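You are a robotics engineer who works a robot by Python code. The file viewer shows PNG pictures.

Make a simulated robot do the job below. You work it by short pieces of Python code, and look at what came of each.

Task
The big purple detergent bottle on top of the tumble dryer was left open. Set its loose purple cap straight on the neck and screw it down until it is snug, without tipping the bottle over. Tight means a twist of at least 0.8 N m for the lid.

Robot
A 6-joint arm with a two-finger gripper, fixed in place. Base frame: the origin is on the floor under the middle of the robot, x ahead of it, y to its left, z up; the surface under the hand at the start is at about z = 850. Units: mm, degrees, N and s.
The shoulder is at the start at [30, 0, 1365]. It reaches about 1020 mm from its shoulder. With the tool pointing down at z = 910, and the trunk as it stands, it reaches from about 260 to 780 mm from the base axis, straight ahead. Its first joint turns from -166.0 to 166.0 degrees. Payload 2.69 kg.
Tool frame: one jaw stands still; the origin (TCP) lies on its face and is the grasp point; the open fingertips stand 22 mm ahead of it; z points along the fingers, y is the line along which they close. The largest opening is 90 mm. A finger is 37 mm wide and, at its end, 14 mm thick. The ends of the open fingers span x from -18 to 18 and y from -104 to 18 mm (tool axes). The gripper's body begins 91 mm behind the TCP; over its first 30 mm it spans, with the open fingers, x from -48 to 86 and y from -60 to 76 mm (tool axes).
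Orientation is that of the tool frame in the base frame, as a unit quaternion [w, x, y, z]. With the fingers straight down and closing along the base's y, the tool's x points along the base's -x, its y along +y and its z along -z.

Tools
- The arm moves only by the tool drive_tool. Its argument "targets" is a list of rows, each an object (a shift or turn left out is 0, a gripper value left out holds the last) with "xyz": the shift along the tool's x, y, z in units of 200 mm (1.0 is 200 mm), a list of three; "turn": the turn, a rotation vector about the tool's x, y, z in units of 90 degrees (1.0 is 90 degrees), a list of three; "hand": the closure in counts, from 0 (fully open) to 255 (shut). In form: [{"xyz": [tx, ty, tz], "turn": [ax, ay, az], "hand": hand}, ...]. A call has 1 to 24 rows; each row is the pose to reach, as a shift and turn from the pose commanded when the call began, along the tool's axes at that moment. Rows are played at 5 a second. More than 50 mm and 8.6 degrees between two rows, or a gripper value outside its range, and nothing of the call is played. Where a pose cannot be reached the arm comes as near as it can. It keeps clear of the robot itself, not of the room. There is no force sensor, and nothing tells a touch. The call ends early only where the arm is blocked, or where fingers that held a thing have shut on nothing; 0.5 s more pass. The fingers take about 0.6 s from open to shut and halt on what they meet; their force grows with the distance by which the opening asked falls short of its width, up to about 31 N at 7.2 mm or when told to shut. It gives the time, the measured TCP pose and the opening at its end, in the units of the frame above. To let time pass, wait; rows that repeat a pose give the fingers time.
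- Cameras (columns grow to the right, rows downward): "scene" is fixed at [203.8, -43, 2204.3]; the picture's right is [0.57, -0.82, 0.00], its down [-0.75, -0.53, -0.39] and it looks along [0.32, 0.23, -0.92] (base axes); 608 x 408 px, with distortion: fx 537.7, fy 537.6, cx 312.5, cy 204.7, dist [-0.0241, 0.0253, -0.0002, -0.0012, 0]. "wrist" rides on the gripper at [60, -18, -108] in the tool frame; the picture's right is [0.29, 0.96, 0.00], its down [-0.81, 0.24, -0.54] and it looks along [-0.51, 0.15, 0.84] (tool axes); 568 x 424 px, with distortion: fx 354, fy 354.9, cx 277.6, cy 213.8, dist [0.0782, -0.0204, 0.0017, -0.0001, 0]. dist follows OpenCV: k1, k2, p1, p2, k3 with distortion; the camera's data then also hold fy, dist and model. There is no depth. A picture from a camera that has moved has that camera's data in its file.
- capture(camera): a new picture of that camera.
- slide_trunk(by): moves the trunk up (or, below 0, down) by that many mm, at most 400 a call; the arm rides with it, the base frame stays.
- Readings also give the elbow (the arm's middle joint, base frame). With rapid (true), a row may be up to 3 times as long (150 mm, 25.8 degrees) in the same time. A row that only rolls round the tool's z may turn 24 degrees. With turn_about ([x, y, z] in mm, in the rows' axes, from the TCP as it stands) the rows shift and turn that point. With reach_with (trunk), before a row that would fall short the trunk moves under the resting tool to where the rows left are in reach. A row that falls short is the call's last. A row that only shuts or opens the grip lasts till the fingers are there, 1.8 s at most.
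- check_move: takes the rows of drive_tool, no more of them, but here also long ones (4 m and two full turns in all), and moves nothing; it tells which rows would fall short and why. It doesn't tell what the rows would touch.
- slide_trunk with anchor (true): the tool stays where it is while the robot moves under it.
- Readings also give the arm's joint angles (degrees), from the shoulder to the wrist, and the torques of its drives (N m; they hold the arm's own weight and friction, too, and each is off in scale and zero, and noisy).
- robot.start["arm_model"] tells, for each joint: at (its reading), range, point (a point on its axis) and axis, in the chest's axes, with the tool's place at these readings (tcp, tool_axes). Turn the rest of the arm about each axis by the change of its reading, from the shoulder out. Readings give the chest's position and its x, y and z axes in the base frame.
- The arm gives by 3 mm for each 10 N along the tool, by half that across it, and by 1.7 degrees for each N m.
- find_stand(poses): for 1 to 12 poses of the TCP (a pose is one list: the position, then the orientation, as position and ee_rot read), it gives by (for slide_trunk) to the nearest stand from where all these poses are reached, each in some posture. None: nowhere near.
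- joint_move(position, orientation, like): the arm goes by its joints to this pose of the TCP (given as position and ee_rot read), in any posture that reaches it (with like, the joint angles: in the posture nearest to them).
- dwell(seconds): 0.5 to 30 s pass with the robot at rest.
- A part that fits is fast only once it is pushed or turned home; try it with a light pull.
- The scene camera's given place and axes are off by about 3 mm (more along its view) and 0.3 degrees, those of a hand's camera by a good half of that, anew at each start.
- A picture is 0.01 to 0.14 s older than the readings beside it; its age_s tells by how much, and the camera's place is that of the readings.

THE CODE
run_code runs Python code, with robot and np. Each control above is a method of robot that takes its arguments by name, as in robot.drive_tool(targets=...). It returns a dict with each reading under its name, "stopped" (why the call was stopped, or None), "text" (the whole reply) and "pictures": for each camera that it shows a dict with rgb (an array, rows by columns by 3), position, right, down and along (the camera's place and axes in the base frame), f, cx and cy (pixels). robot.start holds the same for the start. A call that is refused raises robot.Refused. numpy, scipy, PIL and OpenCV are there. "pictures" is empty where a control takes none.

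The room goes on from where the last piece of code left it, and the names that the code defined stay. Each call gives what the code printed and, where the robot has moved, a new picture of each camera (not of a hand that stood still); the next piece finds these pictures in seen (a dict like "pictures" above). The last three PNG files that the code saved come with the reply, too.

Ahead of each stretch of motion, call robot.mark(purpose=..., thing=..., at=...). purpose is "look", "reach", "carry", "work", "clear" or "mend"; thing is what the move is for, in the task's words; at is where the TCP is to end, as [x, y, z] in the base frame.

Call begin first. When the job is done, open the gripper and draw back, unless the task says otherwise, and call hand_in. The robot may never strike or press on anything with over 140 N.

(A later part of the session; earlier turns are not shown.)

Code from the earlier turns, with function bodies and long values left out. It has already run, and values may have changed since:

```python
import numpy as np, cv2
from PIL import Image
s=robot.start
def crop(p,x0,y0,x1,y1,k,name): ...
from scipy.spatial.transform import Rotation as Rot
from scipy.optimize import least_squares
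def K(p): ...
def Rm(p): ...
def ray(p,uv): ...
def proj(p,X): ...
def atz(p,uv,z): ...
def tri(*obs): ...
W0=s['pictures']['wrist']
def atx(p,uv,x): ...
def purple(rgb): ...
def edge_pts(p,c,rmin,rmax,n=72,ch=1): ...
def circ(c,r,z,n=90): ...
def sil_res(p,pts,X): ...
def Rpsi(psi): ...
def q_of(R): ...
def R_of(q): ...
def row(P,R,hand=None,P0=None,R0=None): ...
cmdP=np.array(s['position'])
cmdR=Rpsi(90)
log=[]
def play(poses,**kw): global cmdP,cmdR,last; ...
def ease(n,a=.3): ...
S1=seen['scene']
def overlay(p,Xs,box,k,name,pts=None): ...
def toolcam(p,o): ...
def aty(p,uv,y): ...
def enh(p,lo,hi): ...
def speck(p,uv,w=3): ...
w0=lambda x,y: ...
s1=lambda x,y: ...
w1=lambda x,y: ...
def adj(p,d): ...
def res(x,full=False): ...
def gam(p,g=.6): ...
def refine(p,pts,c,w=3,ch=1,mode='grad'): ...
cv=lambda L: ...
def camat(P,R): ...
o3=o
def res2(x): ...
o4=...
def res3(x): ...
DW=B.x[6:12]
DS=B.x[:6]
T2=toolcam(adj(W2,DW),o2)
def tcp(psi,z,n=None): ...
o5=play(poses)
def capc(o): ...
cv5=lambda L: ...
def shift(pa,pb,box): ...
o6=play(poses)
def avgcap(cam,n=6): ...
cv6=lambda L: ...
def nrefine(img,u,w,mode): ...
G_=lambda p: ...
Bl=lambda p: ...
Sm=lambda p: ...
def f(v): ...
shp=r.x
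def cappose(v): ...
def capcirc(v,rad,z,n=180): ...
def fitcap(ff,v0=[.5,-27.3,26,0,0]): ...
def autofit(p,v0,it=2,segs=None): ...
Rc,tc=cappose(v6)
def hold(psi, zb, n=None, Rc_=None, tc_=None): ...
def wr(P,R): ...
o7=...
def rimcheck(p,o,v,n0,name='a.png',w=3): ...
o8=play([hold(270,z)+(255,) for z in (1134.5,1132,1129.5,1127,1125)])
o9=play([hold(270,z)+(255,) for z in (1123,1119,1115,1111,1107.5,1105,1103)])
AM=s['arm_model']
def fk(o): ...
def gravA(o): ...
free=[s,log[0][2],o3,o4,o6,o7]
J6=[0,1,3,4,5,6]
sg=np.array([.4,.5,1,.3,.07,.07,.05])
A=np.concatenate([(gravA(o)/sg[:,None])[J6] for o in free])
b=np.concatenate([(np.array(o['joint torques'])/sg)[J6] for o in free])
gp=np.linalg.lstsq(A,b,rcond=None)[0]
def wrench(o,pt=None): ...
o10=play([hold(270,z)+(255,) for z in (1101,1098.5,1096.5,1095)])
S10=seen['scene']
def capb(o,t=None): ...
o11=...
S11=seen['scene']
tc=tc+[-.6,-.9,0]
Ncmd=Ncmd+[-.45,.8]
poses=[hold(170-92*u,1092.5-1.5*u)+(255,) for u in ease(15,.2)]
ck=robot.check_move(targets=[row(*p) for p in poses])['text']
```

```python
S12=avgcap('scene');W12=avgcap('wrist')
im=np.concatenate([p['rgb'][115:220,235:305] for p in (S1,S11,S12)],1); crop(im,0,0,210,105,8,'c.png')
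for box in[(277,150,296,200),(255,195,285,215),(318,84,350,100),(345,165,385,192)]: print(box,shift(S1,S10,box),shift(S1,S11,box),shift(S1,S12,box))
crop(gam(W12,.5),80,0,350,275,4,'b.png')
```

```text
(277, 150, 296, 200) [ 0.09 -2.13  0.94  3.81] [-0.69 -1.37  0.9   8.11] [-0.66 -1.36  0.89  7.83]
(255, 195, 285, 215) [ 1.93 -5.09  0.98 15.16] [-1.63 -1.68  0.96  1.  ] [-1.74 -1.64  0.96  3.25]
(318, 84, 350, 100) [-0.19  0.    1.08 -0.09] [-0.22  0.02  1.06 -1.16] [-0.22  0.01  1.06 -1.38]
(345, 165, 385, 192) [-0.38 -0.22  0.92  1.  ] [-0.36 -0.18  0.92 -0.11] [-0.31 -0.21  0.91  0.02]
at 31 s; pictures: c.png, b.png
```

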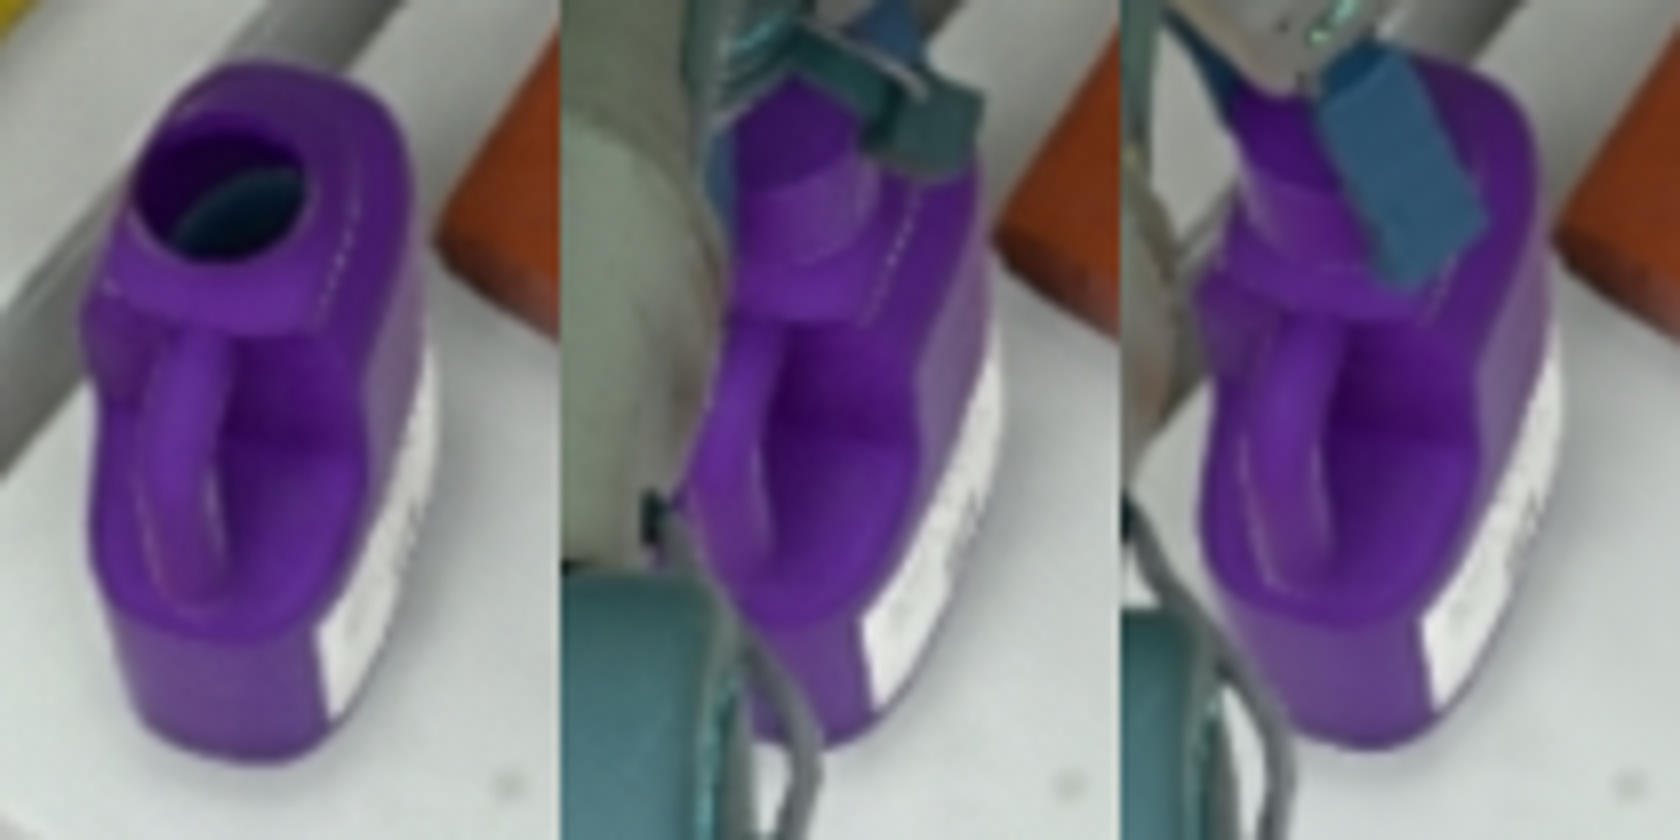

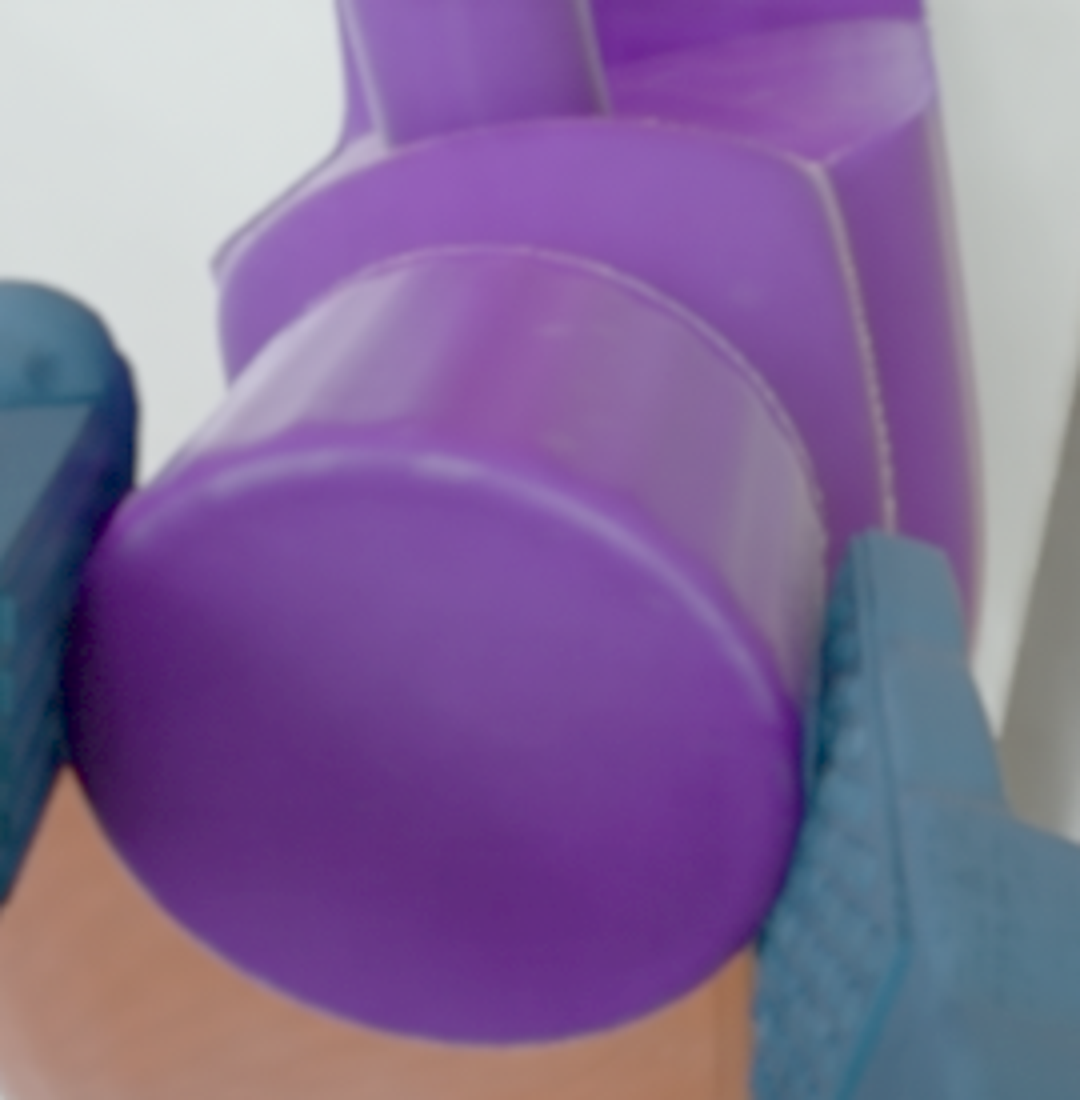

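```python
def ext(o):
    import io,contextlib
    with contextlib.redirect_stdout(io.StringIO()): return wrench(o)
rad=np.array([.833,.553])
def f(x):
    out=[]
    for P,R,o in log[-4:]:
        w=ext(o); out.append((P+R@np.r_[x[2:4],tc[2]])[:2]+.45*w[:2]+.083*w[2]*rad-x[:2])
    return np.concatenate(out)
r=least_squares(f,np.r_[Ncmd,tc[:2]]);print(r.x,r.fun); N2=r.x[:2]
poses=[hold(78,1094.5)+(255,),hold(78,1097.3)+(255,),hold(78,1097.3)+(45,)]
tv=np.array([0,-33,26.5]); rv=Rot.from_matrix(Rc).as_rotvec()
steps=np.array([2,5.5]+[8.3]*17+[6,3]); ps_=78+np.cumsum(steps)
for i,psi in enumerate(ps_):
    a=np.clip((psi-105)/90,0,1); b=min(1,(i+1)/2)
    t=tc*(1-a)+tv*a; t[1]=tc[1]*(1-b)+tv[1]*b
    poses.append(hold(psi,1097.3,Ncmd*(1-b)+N2*b,Rot.from_rotvec(rv*(1-a)).as_matrix(),t)+(45,))
print(len(poses),ps_[-1],[round(wr(*p[:2])) for p in poses])
ck=robot.check_move(targets=[row(*p) for p in poses])['text'];print(ck)
robot.mark(purpose='reach',thing='purple cap, new grip for the next turn',at=[float(a) for a in hold(280,1097.3,N2,np.eye(3),np.array([0,-28,26.]))[0]])
if 'every row' in ck and np.linalg.norm(N2-Ncmd)<2.5: o13=play(poses);wrench(o13)
```

```text
[664.7  423.09   3.36 -28.31] [-0.31 -0.07  0.16 -0.11  0.32 -0.01 -0.17  0.18]
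24 235.6 [765, 765, 765, 766, 764, 758, 751, 747, 743, 740, 738, 736, 734, 733, 732, 731, 730, 730, 729, 728, 728, 729, 730, 730]
every row is in reach
time: 36.7
position: [644.3, 394.2, 1124.6]
ee_rot: [0.001, 0.955, -0.296, -0.003]
grip_width: 73.9
joint angles: [-32.7, 62.9, 0.0, 56.4, 0.2, 60.8, -113.0]
joint torques: [0.94, -34.47, -1.97, -8.2, -0.16, -0.17, 0.08]
elbow: [348.4, 204.8, 1515.5]
joints allow a turn about the tool's z of: [280.0, -60.0]
trunk travel left (down, up): [-434.0, 106.0]
chest position: [5.6, 2.3, 1365.0]
chest axes: [[1.0, 0.0, -0.0038], [0.0, 1.0, -0.0021], [0.0038, 0.0021, 1.0]]
stopped None dP [-1.75 -1.66  2.1 ] dR [-0.01  0.36 -0.04]
ext F [-0.05  0.16  0.13] M [0.05 0.09 0.04] tau [-0.05 -0.31  0.31 -0.11 -0.05  0.05]
at 37 s; pictures: scene, wrist
```

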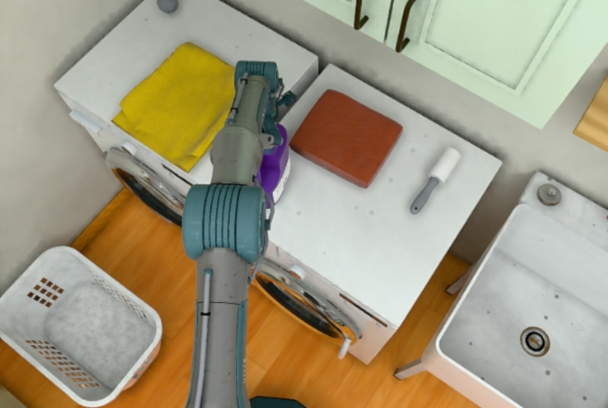

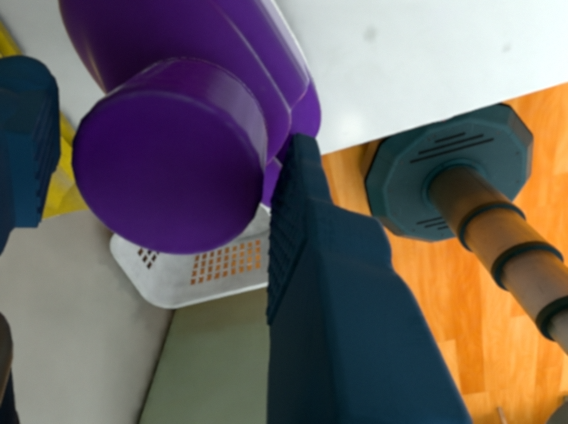

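```python
W13=avgcap('wrist')
def autofit2(p,v0,it=3,w0=5):
    v=np.array(v0,float)
    for k in range(it):
        w=w0 if k==0 else 2.5
        def arc(rad,z,a0,a1,n):
            t=np.radians(np.linspace(a0,a1,n)); R,tt=cappose(v); return proj(T2,np.c_[rad*np.cos(t),rad*np.sin(t),np.full(n,z-26)]@R.T+tt)
        ff=dict(bot=nrefine(G_(p),arc(shp[2],26,-45,70,16),w,'neg'),near=nrefine(G_(p),arc(shp[3],shp[4],-35,45,12),w,'neg'),far=nrefine(Sm(p),arc(shp[3]+shp[5],shp[4],-85,-245,24),w,'abs'))
        g=lambda v:np.r_[sil_res(T2,ff['bot'],capcirc(v,shp[2],26)),sil_res(T2,ff['near'],capcirc(v,shp[3],shp[4])),sil_res(T2,ff['far'],capcirc(v,shp[3]+shp[5],shp[4]))]
        r=least_squares(g,v,jac='3-point',loss='soft_l1',f_scale=.4);v=r.x
    print(v,np.std(r.fun))
    q=dict(T2);q['rgb']=p['rgb']
    overlay(gam(q,.45),[(capcirc(v,shp[2],26),(0,255,0)),(capcirc(v,shp[3],shp[4]),(255,255,0))],(55,35,305,275),5,'a.png',np.r_[ff['bot'],ff['near'],ff['far']])
    return v
v13=autofit2(W13,[2,-34,27,0,0])
print('cmd frame',cmdP+cmdR@v13[:3],'measured',capb(o13,v13[:3]))
```

```text
[  2.19 -34.13  27.35   0.32   0.11] 0.511737192753702
cmd frame [ 667.14  422.78 1095.15] measured [ 665.23  421.1  1097.11]
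at 37 s; pictures: a.png
```

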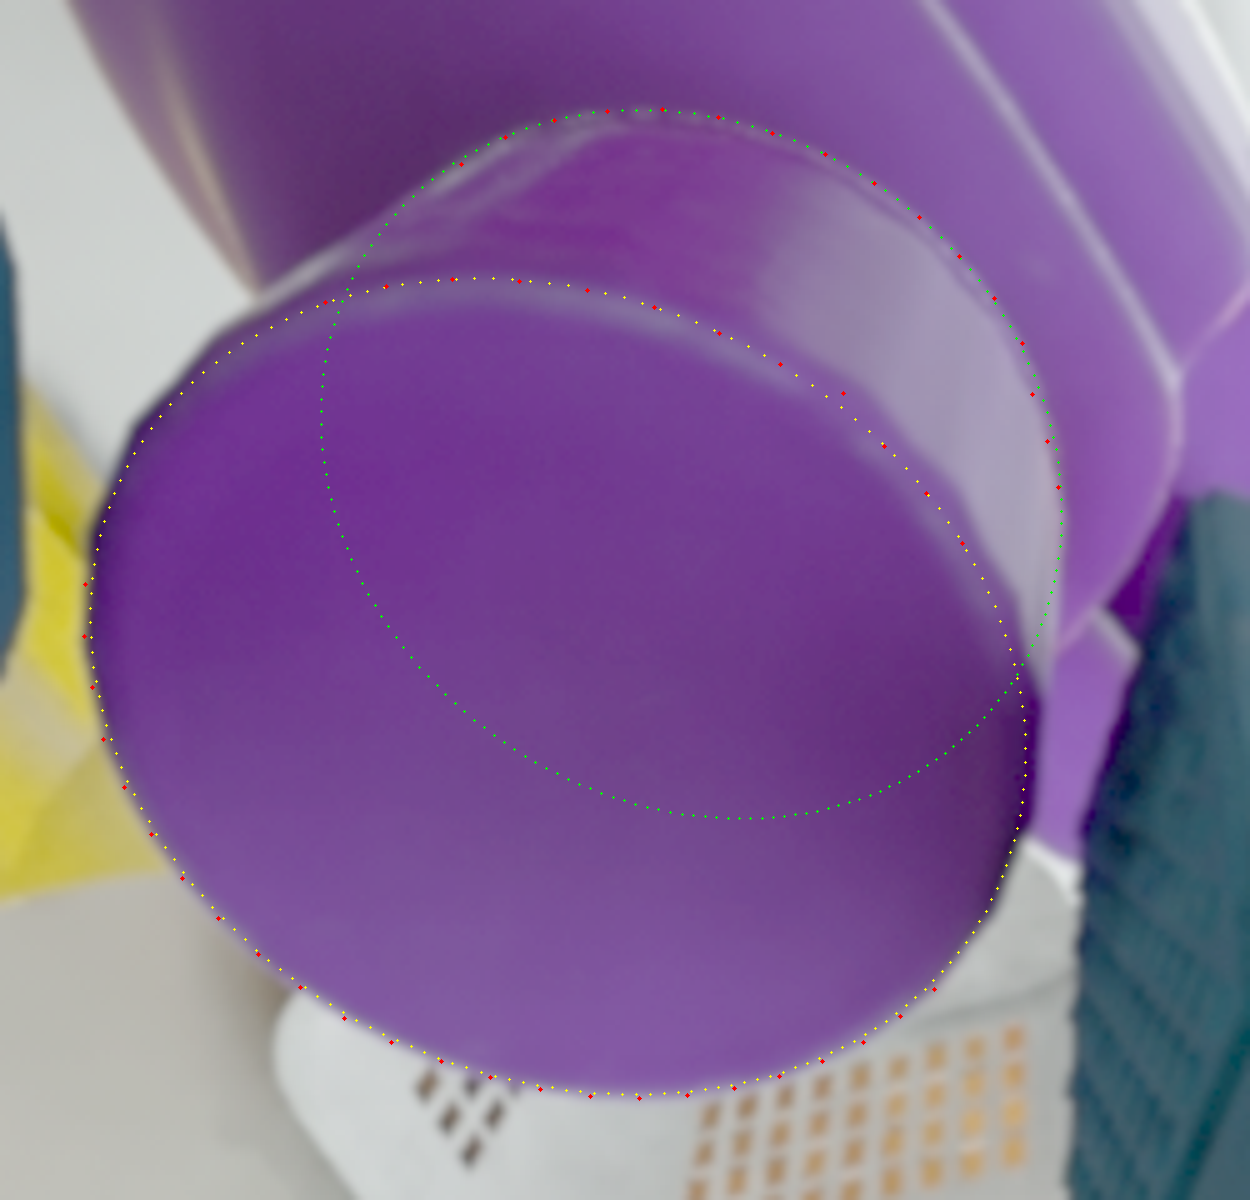

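```python
I3=np.eye(3); tg=np.array([0,-28.3,26.]); N3=N2+[1.0,0]
poses=[hold(235.6+(285-235.6)*u,1097.3,N2+(N3-N2)*u,I3,tv+(tg-tv)*u**4)+(45,) for u in ease(9,.3)]
poses+=[poses[-1],poses[-1][:2]+(255,)]
ck=robot.check_move(targets=[row(*p) for p in poses])['text'];print(ck)
if 'every row' in ck: o14=play(poses);wrench(o14);print(capb(o14,tg))
```

```text
every row is in reach
time: 40.1
position: [671.8, 395.9, 1124.9]
ee_rot: [0.001, 0.992, 0.13, 0.0]
grip_width: 59.0
joint angles: [-31.6, 67.6, 0.0, 46.6, 0.0, 65.7, -163.3]
joint torques: [2.4, -35.55, -1.9, -9.06, -0.61, -0.34, 0.1]
elbow: [363.8, 207.1, 1485.9]
joints allow a turn about the tool's z of: [330.0, -10.0]
trunk travel left (down, up): [-434.0, 106.0]
chest position: [5.3, 2.6, 1365.0]
chest axes: [[1.0, 0.0001, -0.0036], [-0.0001, 1.0, -0.0024], [0.0036, 0.0024, 1.0]]
stopped None dP [-1.22  0.14  2.9 ] dR [-0.11 -0.01 -0.07]
ext F [-1.82  1.37 -0.02] M [0.09 0.07 0.02] tau [ 1.4  -0.36 -0.24 -0.57 -0.21  0.07]
[ 664.51  423.19 1098.84]
at 40 s; pictures: scene, wrist
```

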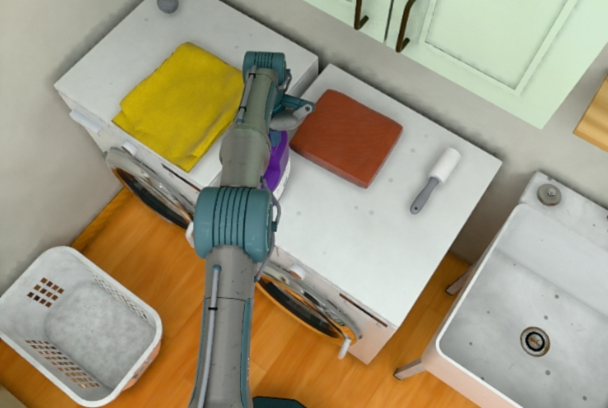

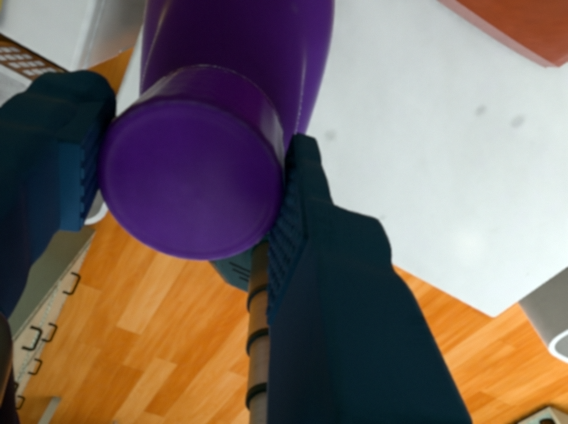

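```python
W14=avgcap('wrist'); v14,_=autofit(W14,[2.5,-26.9,27,0,0],segs=[(G_,-30,55,12,'neg')])
tg=np.array([v14[0]-.75,-28.3,26.]); N4=(cmdP+cmdR@tg)[:2]+.45*ext(o14)[:2]; print(tg,N4)
tang=np.array([-rad[1],rad[0],0])
def press(psi,F,z0=1097.3,n=None):
    n=N4 if n is None else n
    R=Rot.from_rotvec(tang*np.radians(.036*F)).as_matrix()@Rpsi(psi)
    return np.r_[n-.083*F*rad,z0-1.3-.6*F]-R@tg,R,255
assert np.linalg.norm(N4-N2)<3
us=ease(12,.22)
poses=[press(285-70*u,20*min(1,(i+1)/6),1097.3-.7*u) for i,u in enumerate(us)]
robot.mark(purpose='work',thing='screw the purple cap tight',at=[float(a) for a in poses[-1][0]])
o15=play(poses);wrench(o15);print(capb(o15,tg))
```

```text
bottom centre, tilt [  2.03 -27.14  26.71   0.11   0.04] rms 0.35 sd [0.04 0.06 0.06 0.13 0.06]
bottom centre, tilt [  1.99 -27.26  26.84   0.2    0.16] rms 0.47 sd [0.04 0.06 0.06 0.12 0.06]
[  1.24 -28.3   26.  ] [666.08 424.03]
time: 42.8
position: [641.2, 408.0, 1123.9]
ee_rot: [0.001, 0.891, -0.455, 0.001]
grip_width: 59.0
joint angles: [-33.8, 64.6, 0.0, 53.3, -0.2, 62.1, -92.1]
joint torques: [0.33, -18.23, -1.8, -1.26, 0.18, 0.01, 0.31]
elbow: [348.8, 213.2, 1504.0]
joints allow a turn about the tool's z of: [260.0, -80.0]
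trunk travel left (down, up): [-434.0, 106.0]
chest position: [1.8, 1.3, 1365.7]
chest axes: [[1.0, 0.0, -0.0017], [0.0, 1.0, -0.0007], [0.0017, 0.0007, 1.0]]
stopped None dP [ 0.13 -0.08 14.25] dR [ 0.25 -0.65  0.9 ]
ext F [-1.4  -1.94 21.87] M [0.12 0.06 0.31] tau [-0.66 16.29  7.35  0.24  0.13  0.28]
[ 664.88  423.52 1097.88]
at 43 s; pictures: scene, wrist
```

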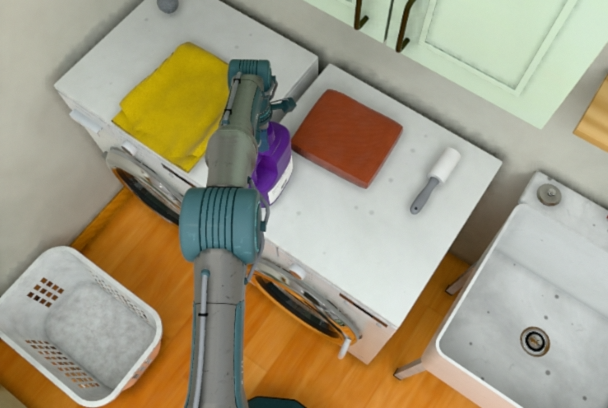

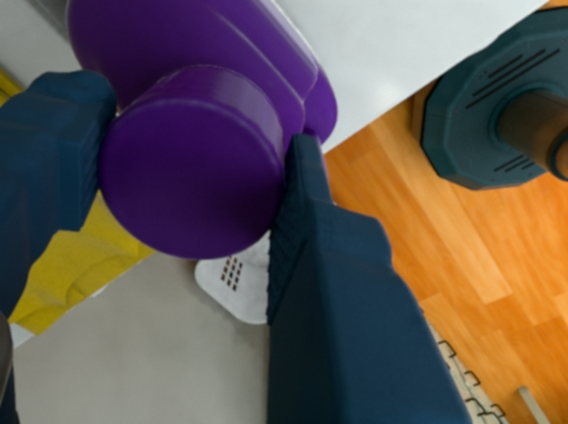

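```python
S15=avgcap('scene');W15=avgcap('wrist')
im=np.concatenate([p['rgb'][115:220,235:305] for p in (S1,S12,S15)],1); crop(im,0,0,210,105,8,'c.png')
def topview(cm,rgb,z,c=(664.5,423),half=110,k=3):
    xs=np.arange(-half,half,1/k); U,V=np.meshgrid(xs,xs); X=np.c_[c[0]-V.ravel(),c[1]-U.ravel(),np.full(U.size,z)]
    u=proj(cm,X).astype(np.float32).reshape(*U.shape,2); return cv2.remap(rgb,u[...,0],u[...,1],cv2.INTER_CUBIC)
def wcam(o): return camat(np.array(o['position']),R_of(o['ee_rot']))
Image.fromarray(np.concatenate([topview(wcam(o),gam(p,.5)['rgb'],1080) for p,o in((W13,o13),(W15,o15))],1)).save('a.png')
for i in range(4):
    c=robot.capture(camera='scene'); print(c.get('joint torques'),c.get('time'))
```

```text
None None
None None
None None
None None
at 43 s; pictures: c.png, a.png
```

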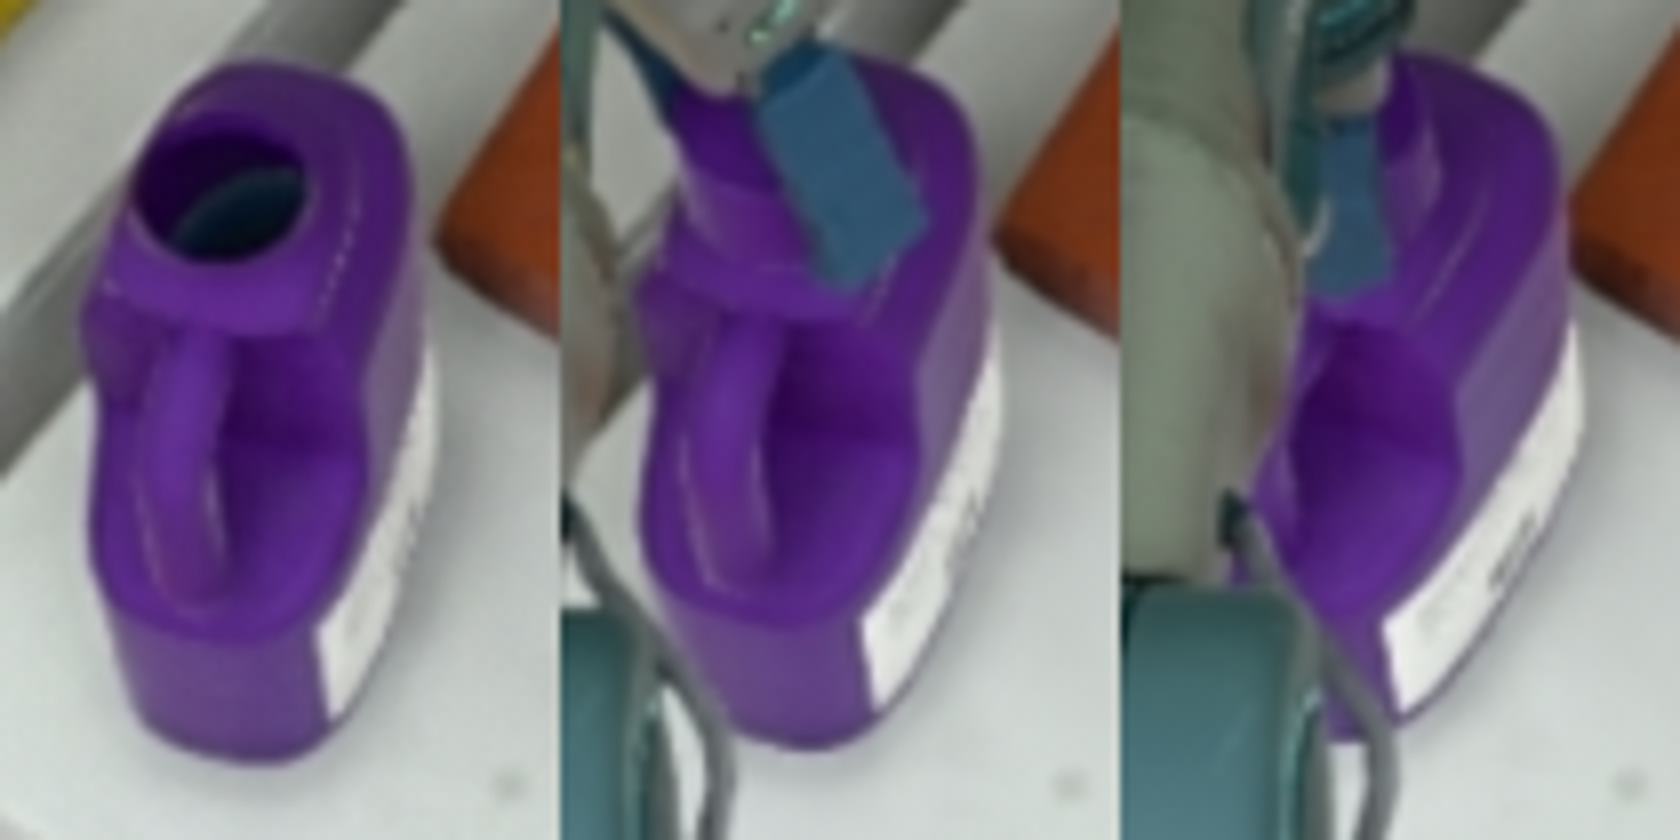

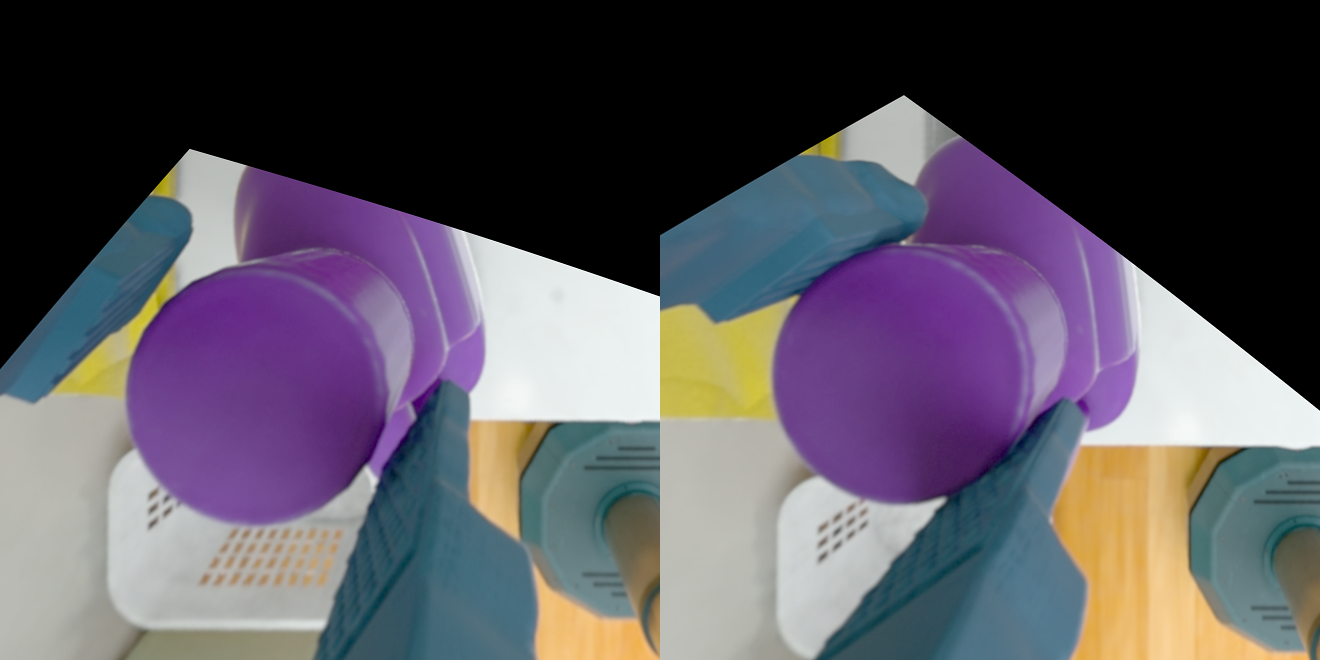

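```python
for i in range(3):
    d=robot.dwell(seconds=0.5); print(d['time'],d['joint torques'],d['joint angles'],d['ee_rot'],d['position'])
Sa=adj(S1,DS)
cs=lambda x,y,k:(235+(x-560*k)/8-.5,115+y/8-.5)
# label's lower corner near the handle end, and the base outline
for k,(x,y) in enumerate([(330,722),(876,708),(1402,713)]):
    X=atz(Sa,cs(x,y,k),872); c=[(661,420),(664.3,423),(664.9,423.5)][k]; print(X,np.degrees(np.arctan2(X[1]-c[1],X[0]-c[0])),np.hypot(X[1]-c[1],X[0]-c[0]))
W0a=adj(W0,DW)
print('label corner',tri((Sa,cs(330,722,0)),(W0a,(390+163/6-.5,115+178/6-.5))))
print('label top corner',tri((Sa,cs(320,632,0)),(W0a,(390+260/6-.5,115+283/6-.5))))
for uv in [(360,95),(300,88),(220,105),(160,165),(110,260),(85,400),(85,500)]: print(atz(W0a,(390+uv[0]/6-.5,115+uv[1]/6-.5),853))
print('washer corner',tri((Sa,(150+168/3,30+474/3)),(W0a,(1065/2,250/2))))
print([atz(Sa,uv,860) for uv in[(289,146),(367,189),(403,128),(329,90)]])
```

```text
43.3 [0.64, -17.76, -2.07, -1.34, 0.43, -0.37, 0.47] [-33.8, 64.6, 0.0, 53.3, -0.2, 62.1, -91.8] [0.001, 0.89, -0.457, 0.001] [641.1, 408.1, 1123.9]
43.8 [0.62, -17.59, -2.23, -1.18, 0.52, -0.19, 0.43] [-33.8, 64.6, 0.0, 53.3, -0.2, 62.1, -91.8] [0.001, 0.89, -0.457, 0.001] [641.1, 408.1, 1123.9]
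44.3 [0.21, -17.66, -1.99, -1.69, 0.33, -0.06, 0.47] [-33.8, 64.6, 0.0, 53.3, -0.3, 62.1, -91.7] [0.002, 0.889, -0.457, 0.001] [641.1, 408.1, 1123.9]
[612.58 361.51 872.  ] -129.6199899667498 75.93613562836589
[613.98 368.42 872.  ] -132.67380876431068 74.23697303340023
[605.93 376.68 872.  ] -141.55436891868135 75.29509149961073
label corner (array([615.43, 363.94, 864.57]), [0.6, 0.6])
label top corner (array([613.98, 361.14, 943.51]), [0.0, 0.0])
[581.66 410.58 853.  ]
[584.43 393.47 853.  ]
[594.99 374.58 853.  ]
[615.69 367.26 853.  ]
[646.35 367.8  853.  ]
[690.57 382.87 853.  ]
[722.85 399.71 853.  ]
washer corner (array([547.93, 564.67, 822.19]), [8.1, 8.1])
[array([784.01, 442.76, 860.  ]), array([798.46, 187.93, 860.  ]), array([1022.23,  207.87,  860.  ]), array([1007.32,  457.39,  860.  ])]
at 44 s; pictures: scene, wrist
```

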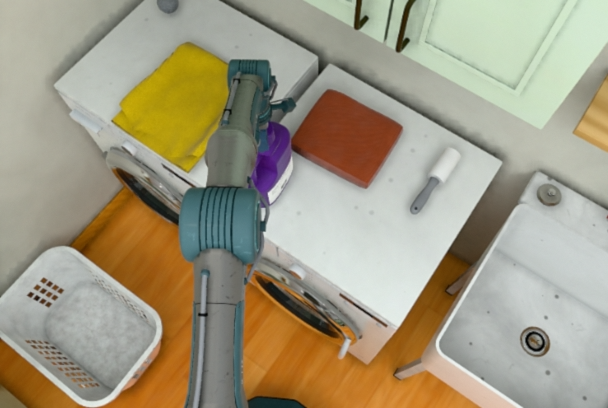

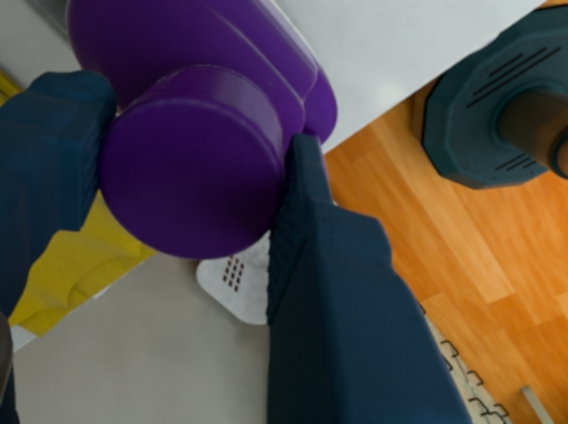

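```python
Sref=avgcap('scene',4); Wref=avgcap('wrist',4)
def botrot():
    p=avgcap('scene',3); d=shift(Sref,p,(266,186,282,208)); X0=atz(Sa,(270,200),900);X1=atz(Sa,np.array([270,200])+d[:2],900); c=np.array([664.9,423.5])
    a=np.degrees(np.arctan2(*(X0[:2]-c)[::-1])-np.arctan2(*(X1[:2]-c)[::-1])); print('bottle cw',round(a,2),d[:2]); return a
def twist(n=2):
    ds=[robot.dwell(seconds=0.5) for _ in range(n)]; w=np.mean([ext(d) for d in ds],0); d=ds[-1]
    print('j7',[x['joint torques'][6] for x in ds],'wrench',w,'lag',np.degrees(Rot.from_matrix(R_of(d['ee_rot'])@cmdR.T).as_rotvec()),'grip',d['grip_width'],'cap',capb(d,tg)); return w
N4=N4+[-.7,-.8]
poses=[press(215,F,1096.6) for F in(25,33,41,48)]+[press(215-a,F,1096.6) for a,F in((.7,53),(2,55),(3.5,55),(5,55),(6.3,55),(7,55))]
o16=play(poses);wrench(o16);twist(1);botrot()
```

```text
time: 46.5
position: [640.3, 410.2, 1122.8]
ee_rot: [-0.003, 0.864, -0.504, 0.01]
grip_width: 59.3
joint angles: [-34.2, 65.0, 0.0, 53.1, -1.0, 61.2, -84.9]
joint torques: [0.99, 6.42, -2.05, 10.24, 1.08, 0.72, 0.73]
elbow: [348.2, 215.3, 1500.9]
joints allow a turn about the tool's z of: [250.0, -80.0]
trunk travel left (down, up): [-434.0, 106.0]
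chest position: [-1.3, -1.0, 1365.7]
chest axes: [[1.0, 0.0, 0.0012], [0.0, 1.0, 0.001], [-0.0012, -0.001, 1.0]]
stopped None dP [ 3.53  1.18 33.55] dR [ 0.82 -2.79  1.5 ]
ext F [-2.77 -3.38 54.23] M [-0.05 -0.09  0.79] tau [-0.01 40.99 18.87  1.15  0.86  0.7 ]
j7 [0.88] wrench [-2.45 -3.67 54.12  0.05  0.01  0.94] lag [ 0.82 -2.8   1.35] grip 59.3 cap [ 666.1   422.95 1097.36]
bottle cw 0.21 [-0.11  0.04]
at 47 s; pictures: scene, wrist
```

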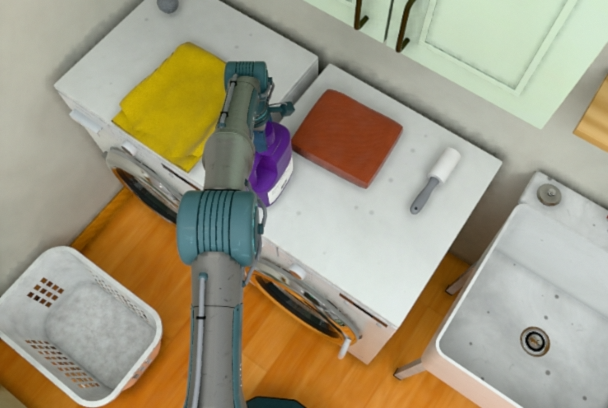

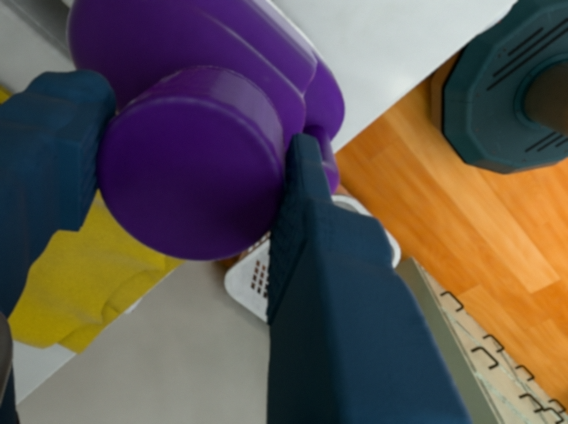

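```python
W16=avgcap('wrist',4)
N4=N4+[-1.0,-1.3]
poses=[press(208-a,F,1096.5) for a,F in((0,60),(.5,65),(1.5,68),(2.8,68),(4,68),(5,68),(5.5,68))]
o17=play(poses);wrench(o17);twist(2);botrot()
```

```text
time: 48.5
position: [637.8, 411.4, 1119.6]
ee_rot: [-0.004, 0.839, -0.543, 0.017]
grip_width: 60.3
joint angles: [-34.7, 65.1, 0.0, 53.6, -1.9, 60.2, -78.6]
joint torques: [1.65, 14.01, -2.13, 13.93, 1.33, 1.83, 0.89]
elbow: [345.2, 219.7, 1500.5]
joints allow a turn about the tool's z of: [250.0, -90.0]
trunk travel left (down, up): [-434.0, 106.0]
chest position: [-2.6, -2.1, 1364.3]
chest axes: [[1.0, 0.0, 0.0018], [0.0, 1.0, 0.0011], [-0.0018, -0.0011, 1.0]]
stopped None dP [ 3.8   1.64 38.05] dR [ 0.68 -3.89  1.71]
ext F [-1.33 -1.38 62.36] M [ 0.04 -0.12  0.94] tau [ 0.65 48.56 22.53  1.42  1.98  0.87]
j7 [0.88, 0.81] wrench [-0.93 -1.03 62.76 -0.01 -0.13  0.89] lag [ 0.78 -3.96  1.71] grip 59.7 cap [ 665.    421.7  1094.41]
bottle cw 0.59 [-0.29  0.09]
at 50 s; pictures: scene, wrist
```

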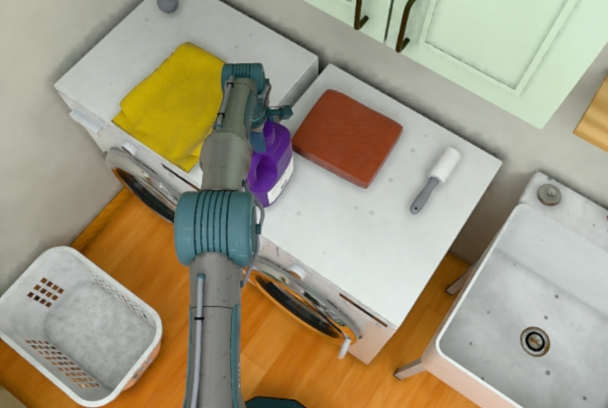

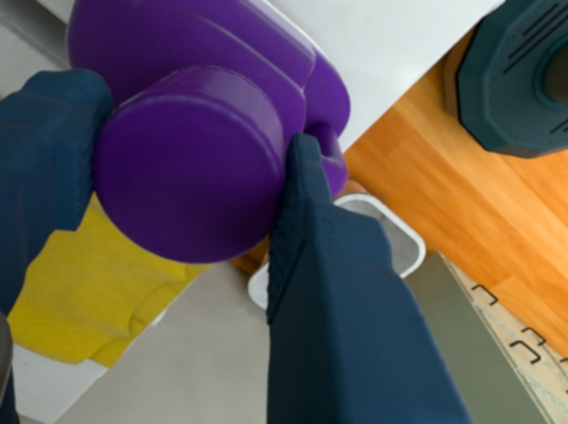

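```python
W17=avgcap('wrist',4)
def press2(psi,F,z0,k):
    P,R,h=press(psi,F,z0); m=np.array([tg[0],tg[1],0.]); c=P+R@m
    R2=Rot.from_rotvec(np.radians([.35,1.2,0])*k).as_matrix()@R; return c-R2@m,R2,h
poses=[press2(202.5,62.5,1095,.5),press2(202.5,57,1093.4,1)]+[press2(202.5-a,57,1093.4,1) for a in(.6,1.8,3,4.2,5.4,6)]
o18=play(poses);wrench(o18);twist(2);botrot()
```

```text
time: 51.4
position: [638.3, 413.7, 1118.7]
ee_rot: [-0.003, 0.809, -0.587, 0.01]
grip_width: 59.7
joint angles: [-34.6, 65.5, 0.0, 52.6, -1.0, 61.2, -73.2]
joint torques: [1.11, 7.33, -2.12, 11.18, 1.69, 0.93, 0.95]
elbow: [345.0, 218.3, 1498.7]
joints allow a turn about the tool's z of: [240.0, -100.0]
trunk travel left (down, up): [-434.0, 106.0]
chest position: [-2.1, -1.9, 1364.6]
chest axes: [[1.0, -0.0001, 0.0013], [0.0001, 1.0, 0.0012], [-0.0013, -0.0012, 1.0]]
stopped None dP [ 4.54  0.71 33.33] dR [ 0.41 -4.02  1.57]
ext F [-1.8  -3.39 55.52] M [-0.17 -0.15  1.05] tau [ 0.12 41.97 19.8   1.76  1.07  0.93]
j7 [0.89, 0.96] wrench [-1.48 -3.54 55.83 -0.19 -0.14  1.03] lag [ 0.41 -4.02  1.57] grip 59.5 cap [ 666.1   421.22 1093.29]
bottle cw 5.17 [-2.65  0.87]
at 52 s; pictures: scene, wrist
```

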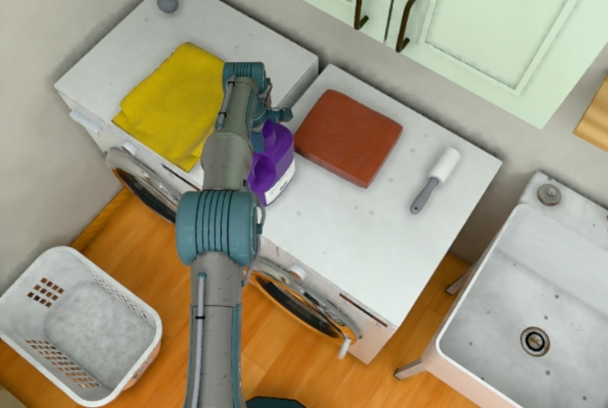

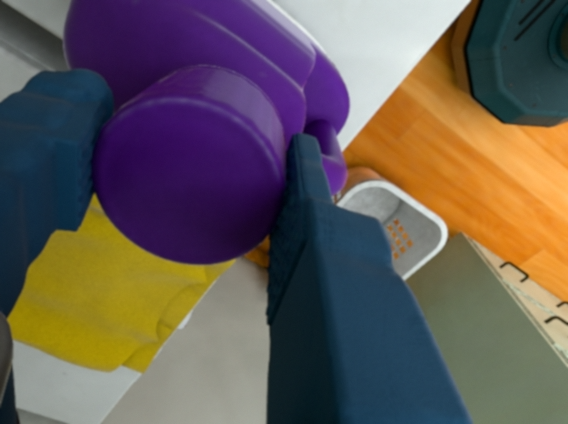

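```python
W18=avgcap('wrist',8)
strips=[];vs=[]
for p,v0 in((Wref,[2,-27.1,26.5,0,0]),(W16,[2,-27,26,-1,0]),(W17,[2,-27,23.5,-1.5,0]),(W18,[2,-27,22.5,-1,0])):
    v=autofit2(p,v0,3,3); vs.append(v)
    R,t=cappose(v); A,Z=np.meshgrid(np.radians(np.arange(-70,80,.125)),np.arange(-22,30,.25))
    X=np.c_[27.8*np.cos(A).ravel(),27.8*np.sin(A).ravel(),Z.ravel()-26]@R.T+t
    u=proj(T2,X).astype(np.float32).reshape(*A.shape,2); strips.append(cv2.remap(gam(p,.45)['rgb'],u[...,0],u[...,1],cv2.INTER_CUBIC))
g=np.concatenate(strips,0)[:,:,1].astype(float); Image.fromarray(np.clip((g-50)*2.2,0,255).astype(np.uint8)).save('b.png')
crop(gam(W18,.45),150,20,370,240,5,'a.png')
S18=avgcap('scene',8);crop(gam(S18,.7),235,110,315,215,10,'c.png')
```

```text
[  1.89 -27.46  27.02   0.28  -0.39] 0.5013476708709342
[  1.76 -26.99  26.42  -0.76  -1.13] 0.6474081292614445
[  2.35 -27.21  25.5   -1.88   3.3 ] 0.854153819864986
[  2.39 -27.21  25.22  -1.53   3.74] 0.8320654306617709
at 52 s; pictures: b.png, a.png, c.png
```

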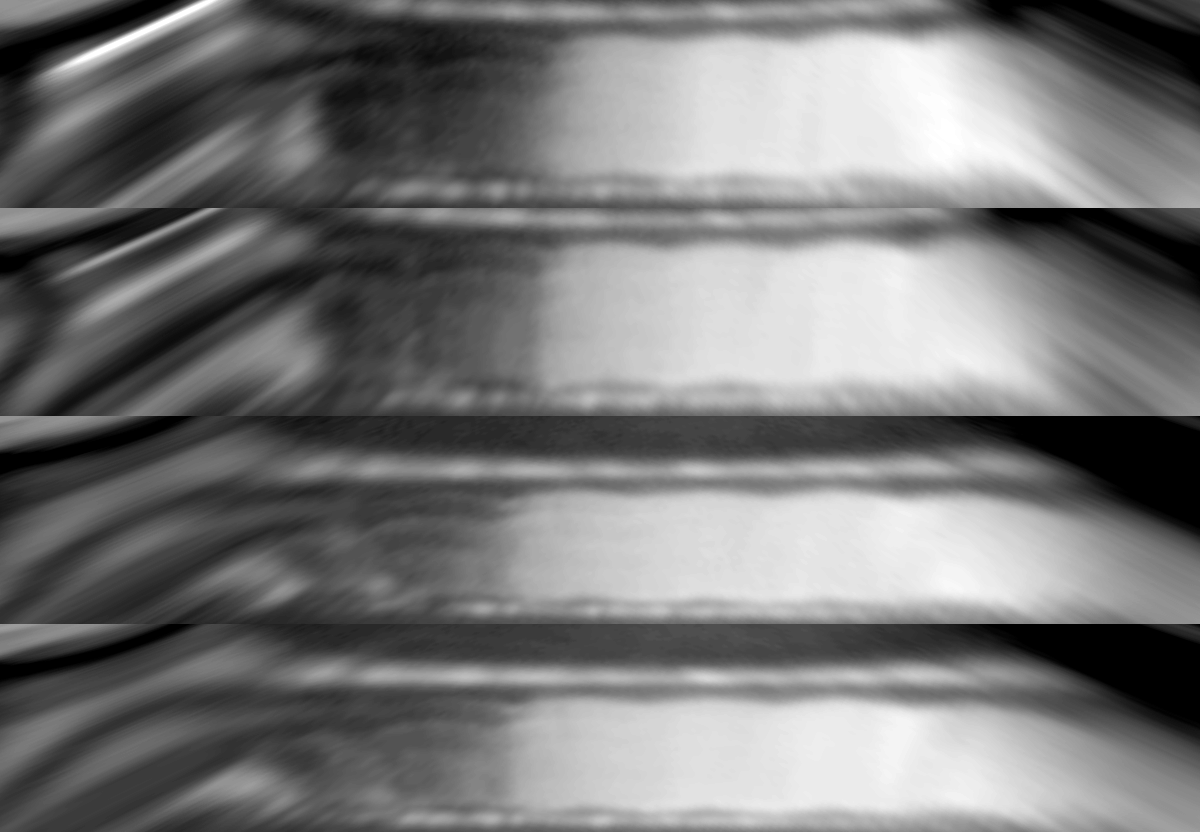

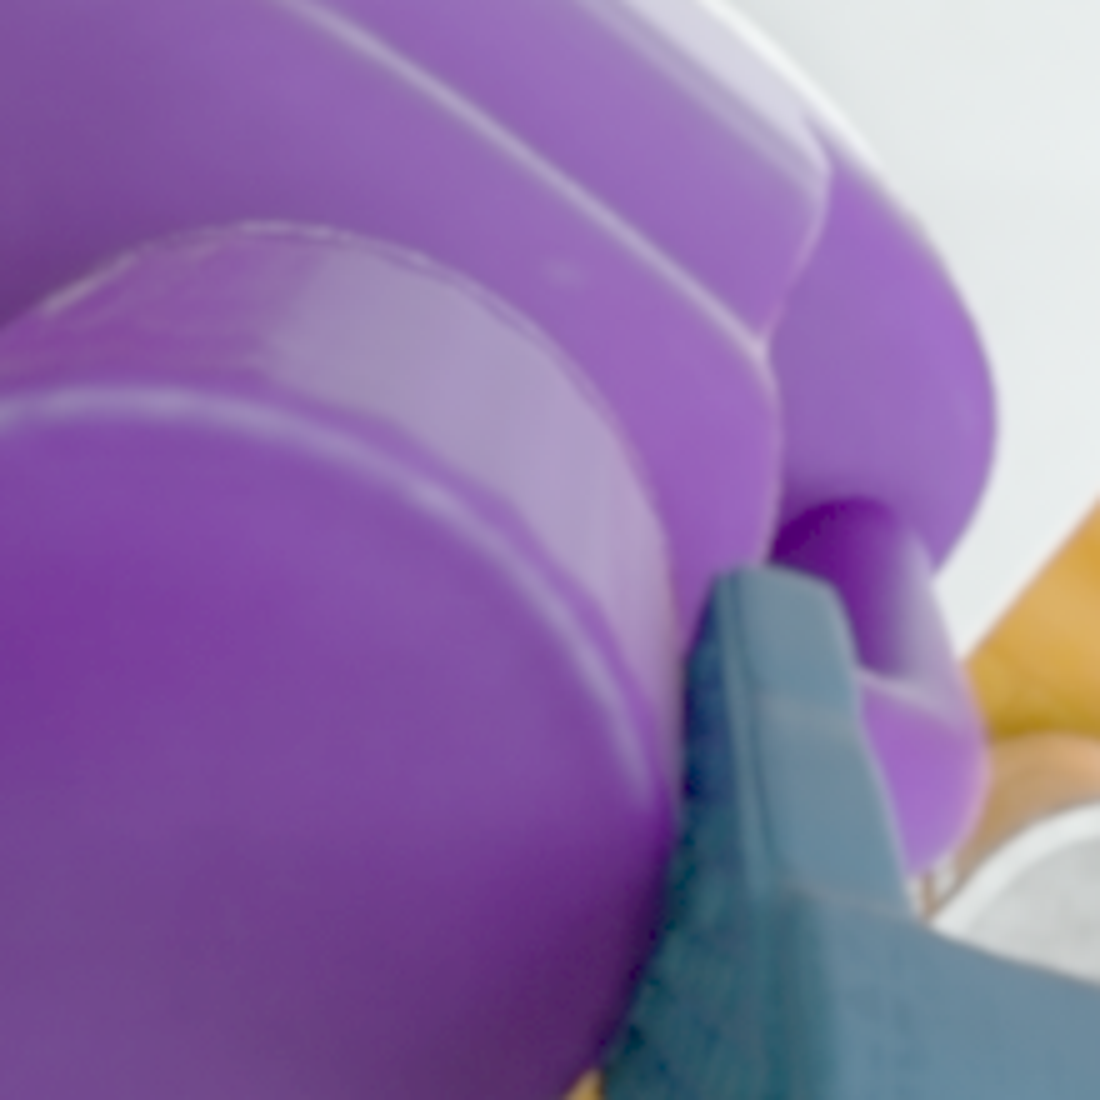

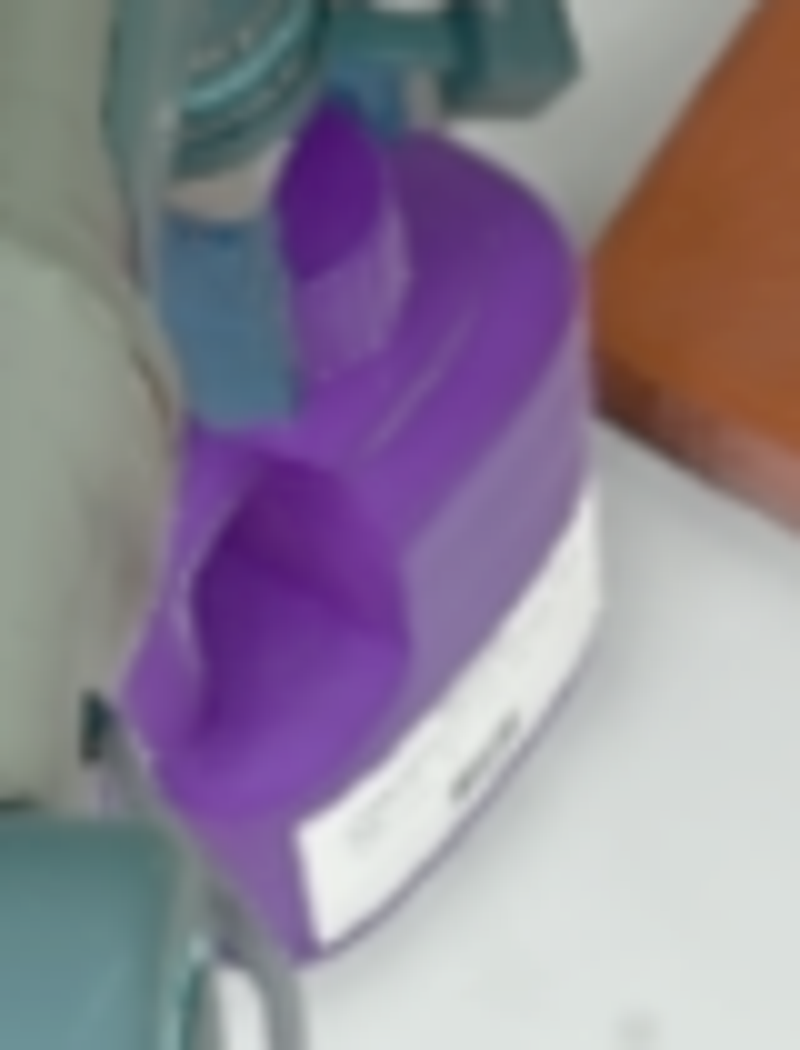

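```python
N4a=N4.copy(); N4b=np.array([666.3,422.0]); poses=[]
for u in ease(6,.35):
    N4=N4a+(N4b-N4a)*u; poses.append(press2(196.5+1.4*u,57-54*u,1093.4-.5*u,1-u))
Pr,Rr,_=poses[-1]; poses+=[(Pr,Rr,255),(Pr,Rr,30)]
Pb=Pr+Rr[:,1]*5+[0,0,6]; poses.append((Pb,Rr,0))
Pe=np.array([530,270,1235.]); Pu=Pb+[0,0,62]
poses+=[(Pb+[0,0,z],Rr,0) for z in(14,36,62)]
Pc=Pu+[0,0,1235-Pu[2]]
for u in(.25,.47,.65,.8,.91,.975,1): poses.append(((1-u)**2*Pu+2*u*(1-u)*Pc+u*u*Pe,Rr,0))
ck=robot.check_move(targets=[row(*p) for p in poses])['text'];print(ck,len(poses))
robot.mark(purpose='clear',thing='purple cap',at=[float(a) for a in Pe])
if 'every row' in ck: o19=play(poses)
```

```text
every row is in reach 19
time: 57.2
position: [528.6, 269.3, 1235.0]
ee_rot: [0.003, 0.808, -0.589, 0.0]
grip_width: 89.9
joint angles: [-28.5, 32.3, 0.0, 97.6, -0.2, 50.2, -79.1]
joint torques: [0.75, -24.53, -2.15, -8.16, -0.07, -0.02, 0.04]
elbow: [249.9, 117.9, 1688.9]
joints allow a turn about the tool's z of: [250.0, -90.0]
trunk travel left (down, up): [-434.0, 106.0]
chest position: [4.3, 2.1, 1364.8]
chest axes: [[1.0, 0.0, -0.0029], [0.0, 1.0, -0.0014], [0.0029, 0.0014, 1.0]]
stopped None dP [-1.4 -0.7  0. ] dR [-0.22  0.11 -0.08]
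at 57 s; pictures: scene, wrist
```

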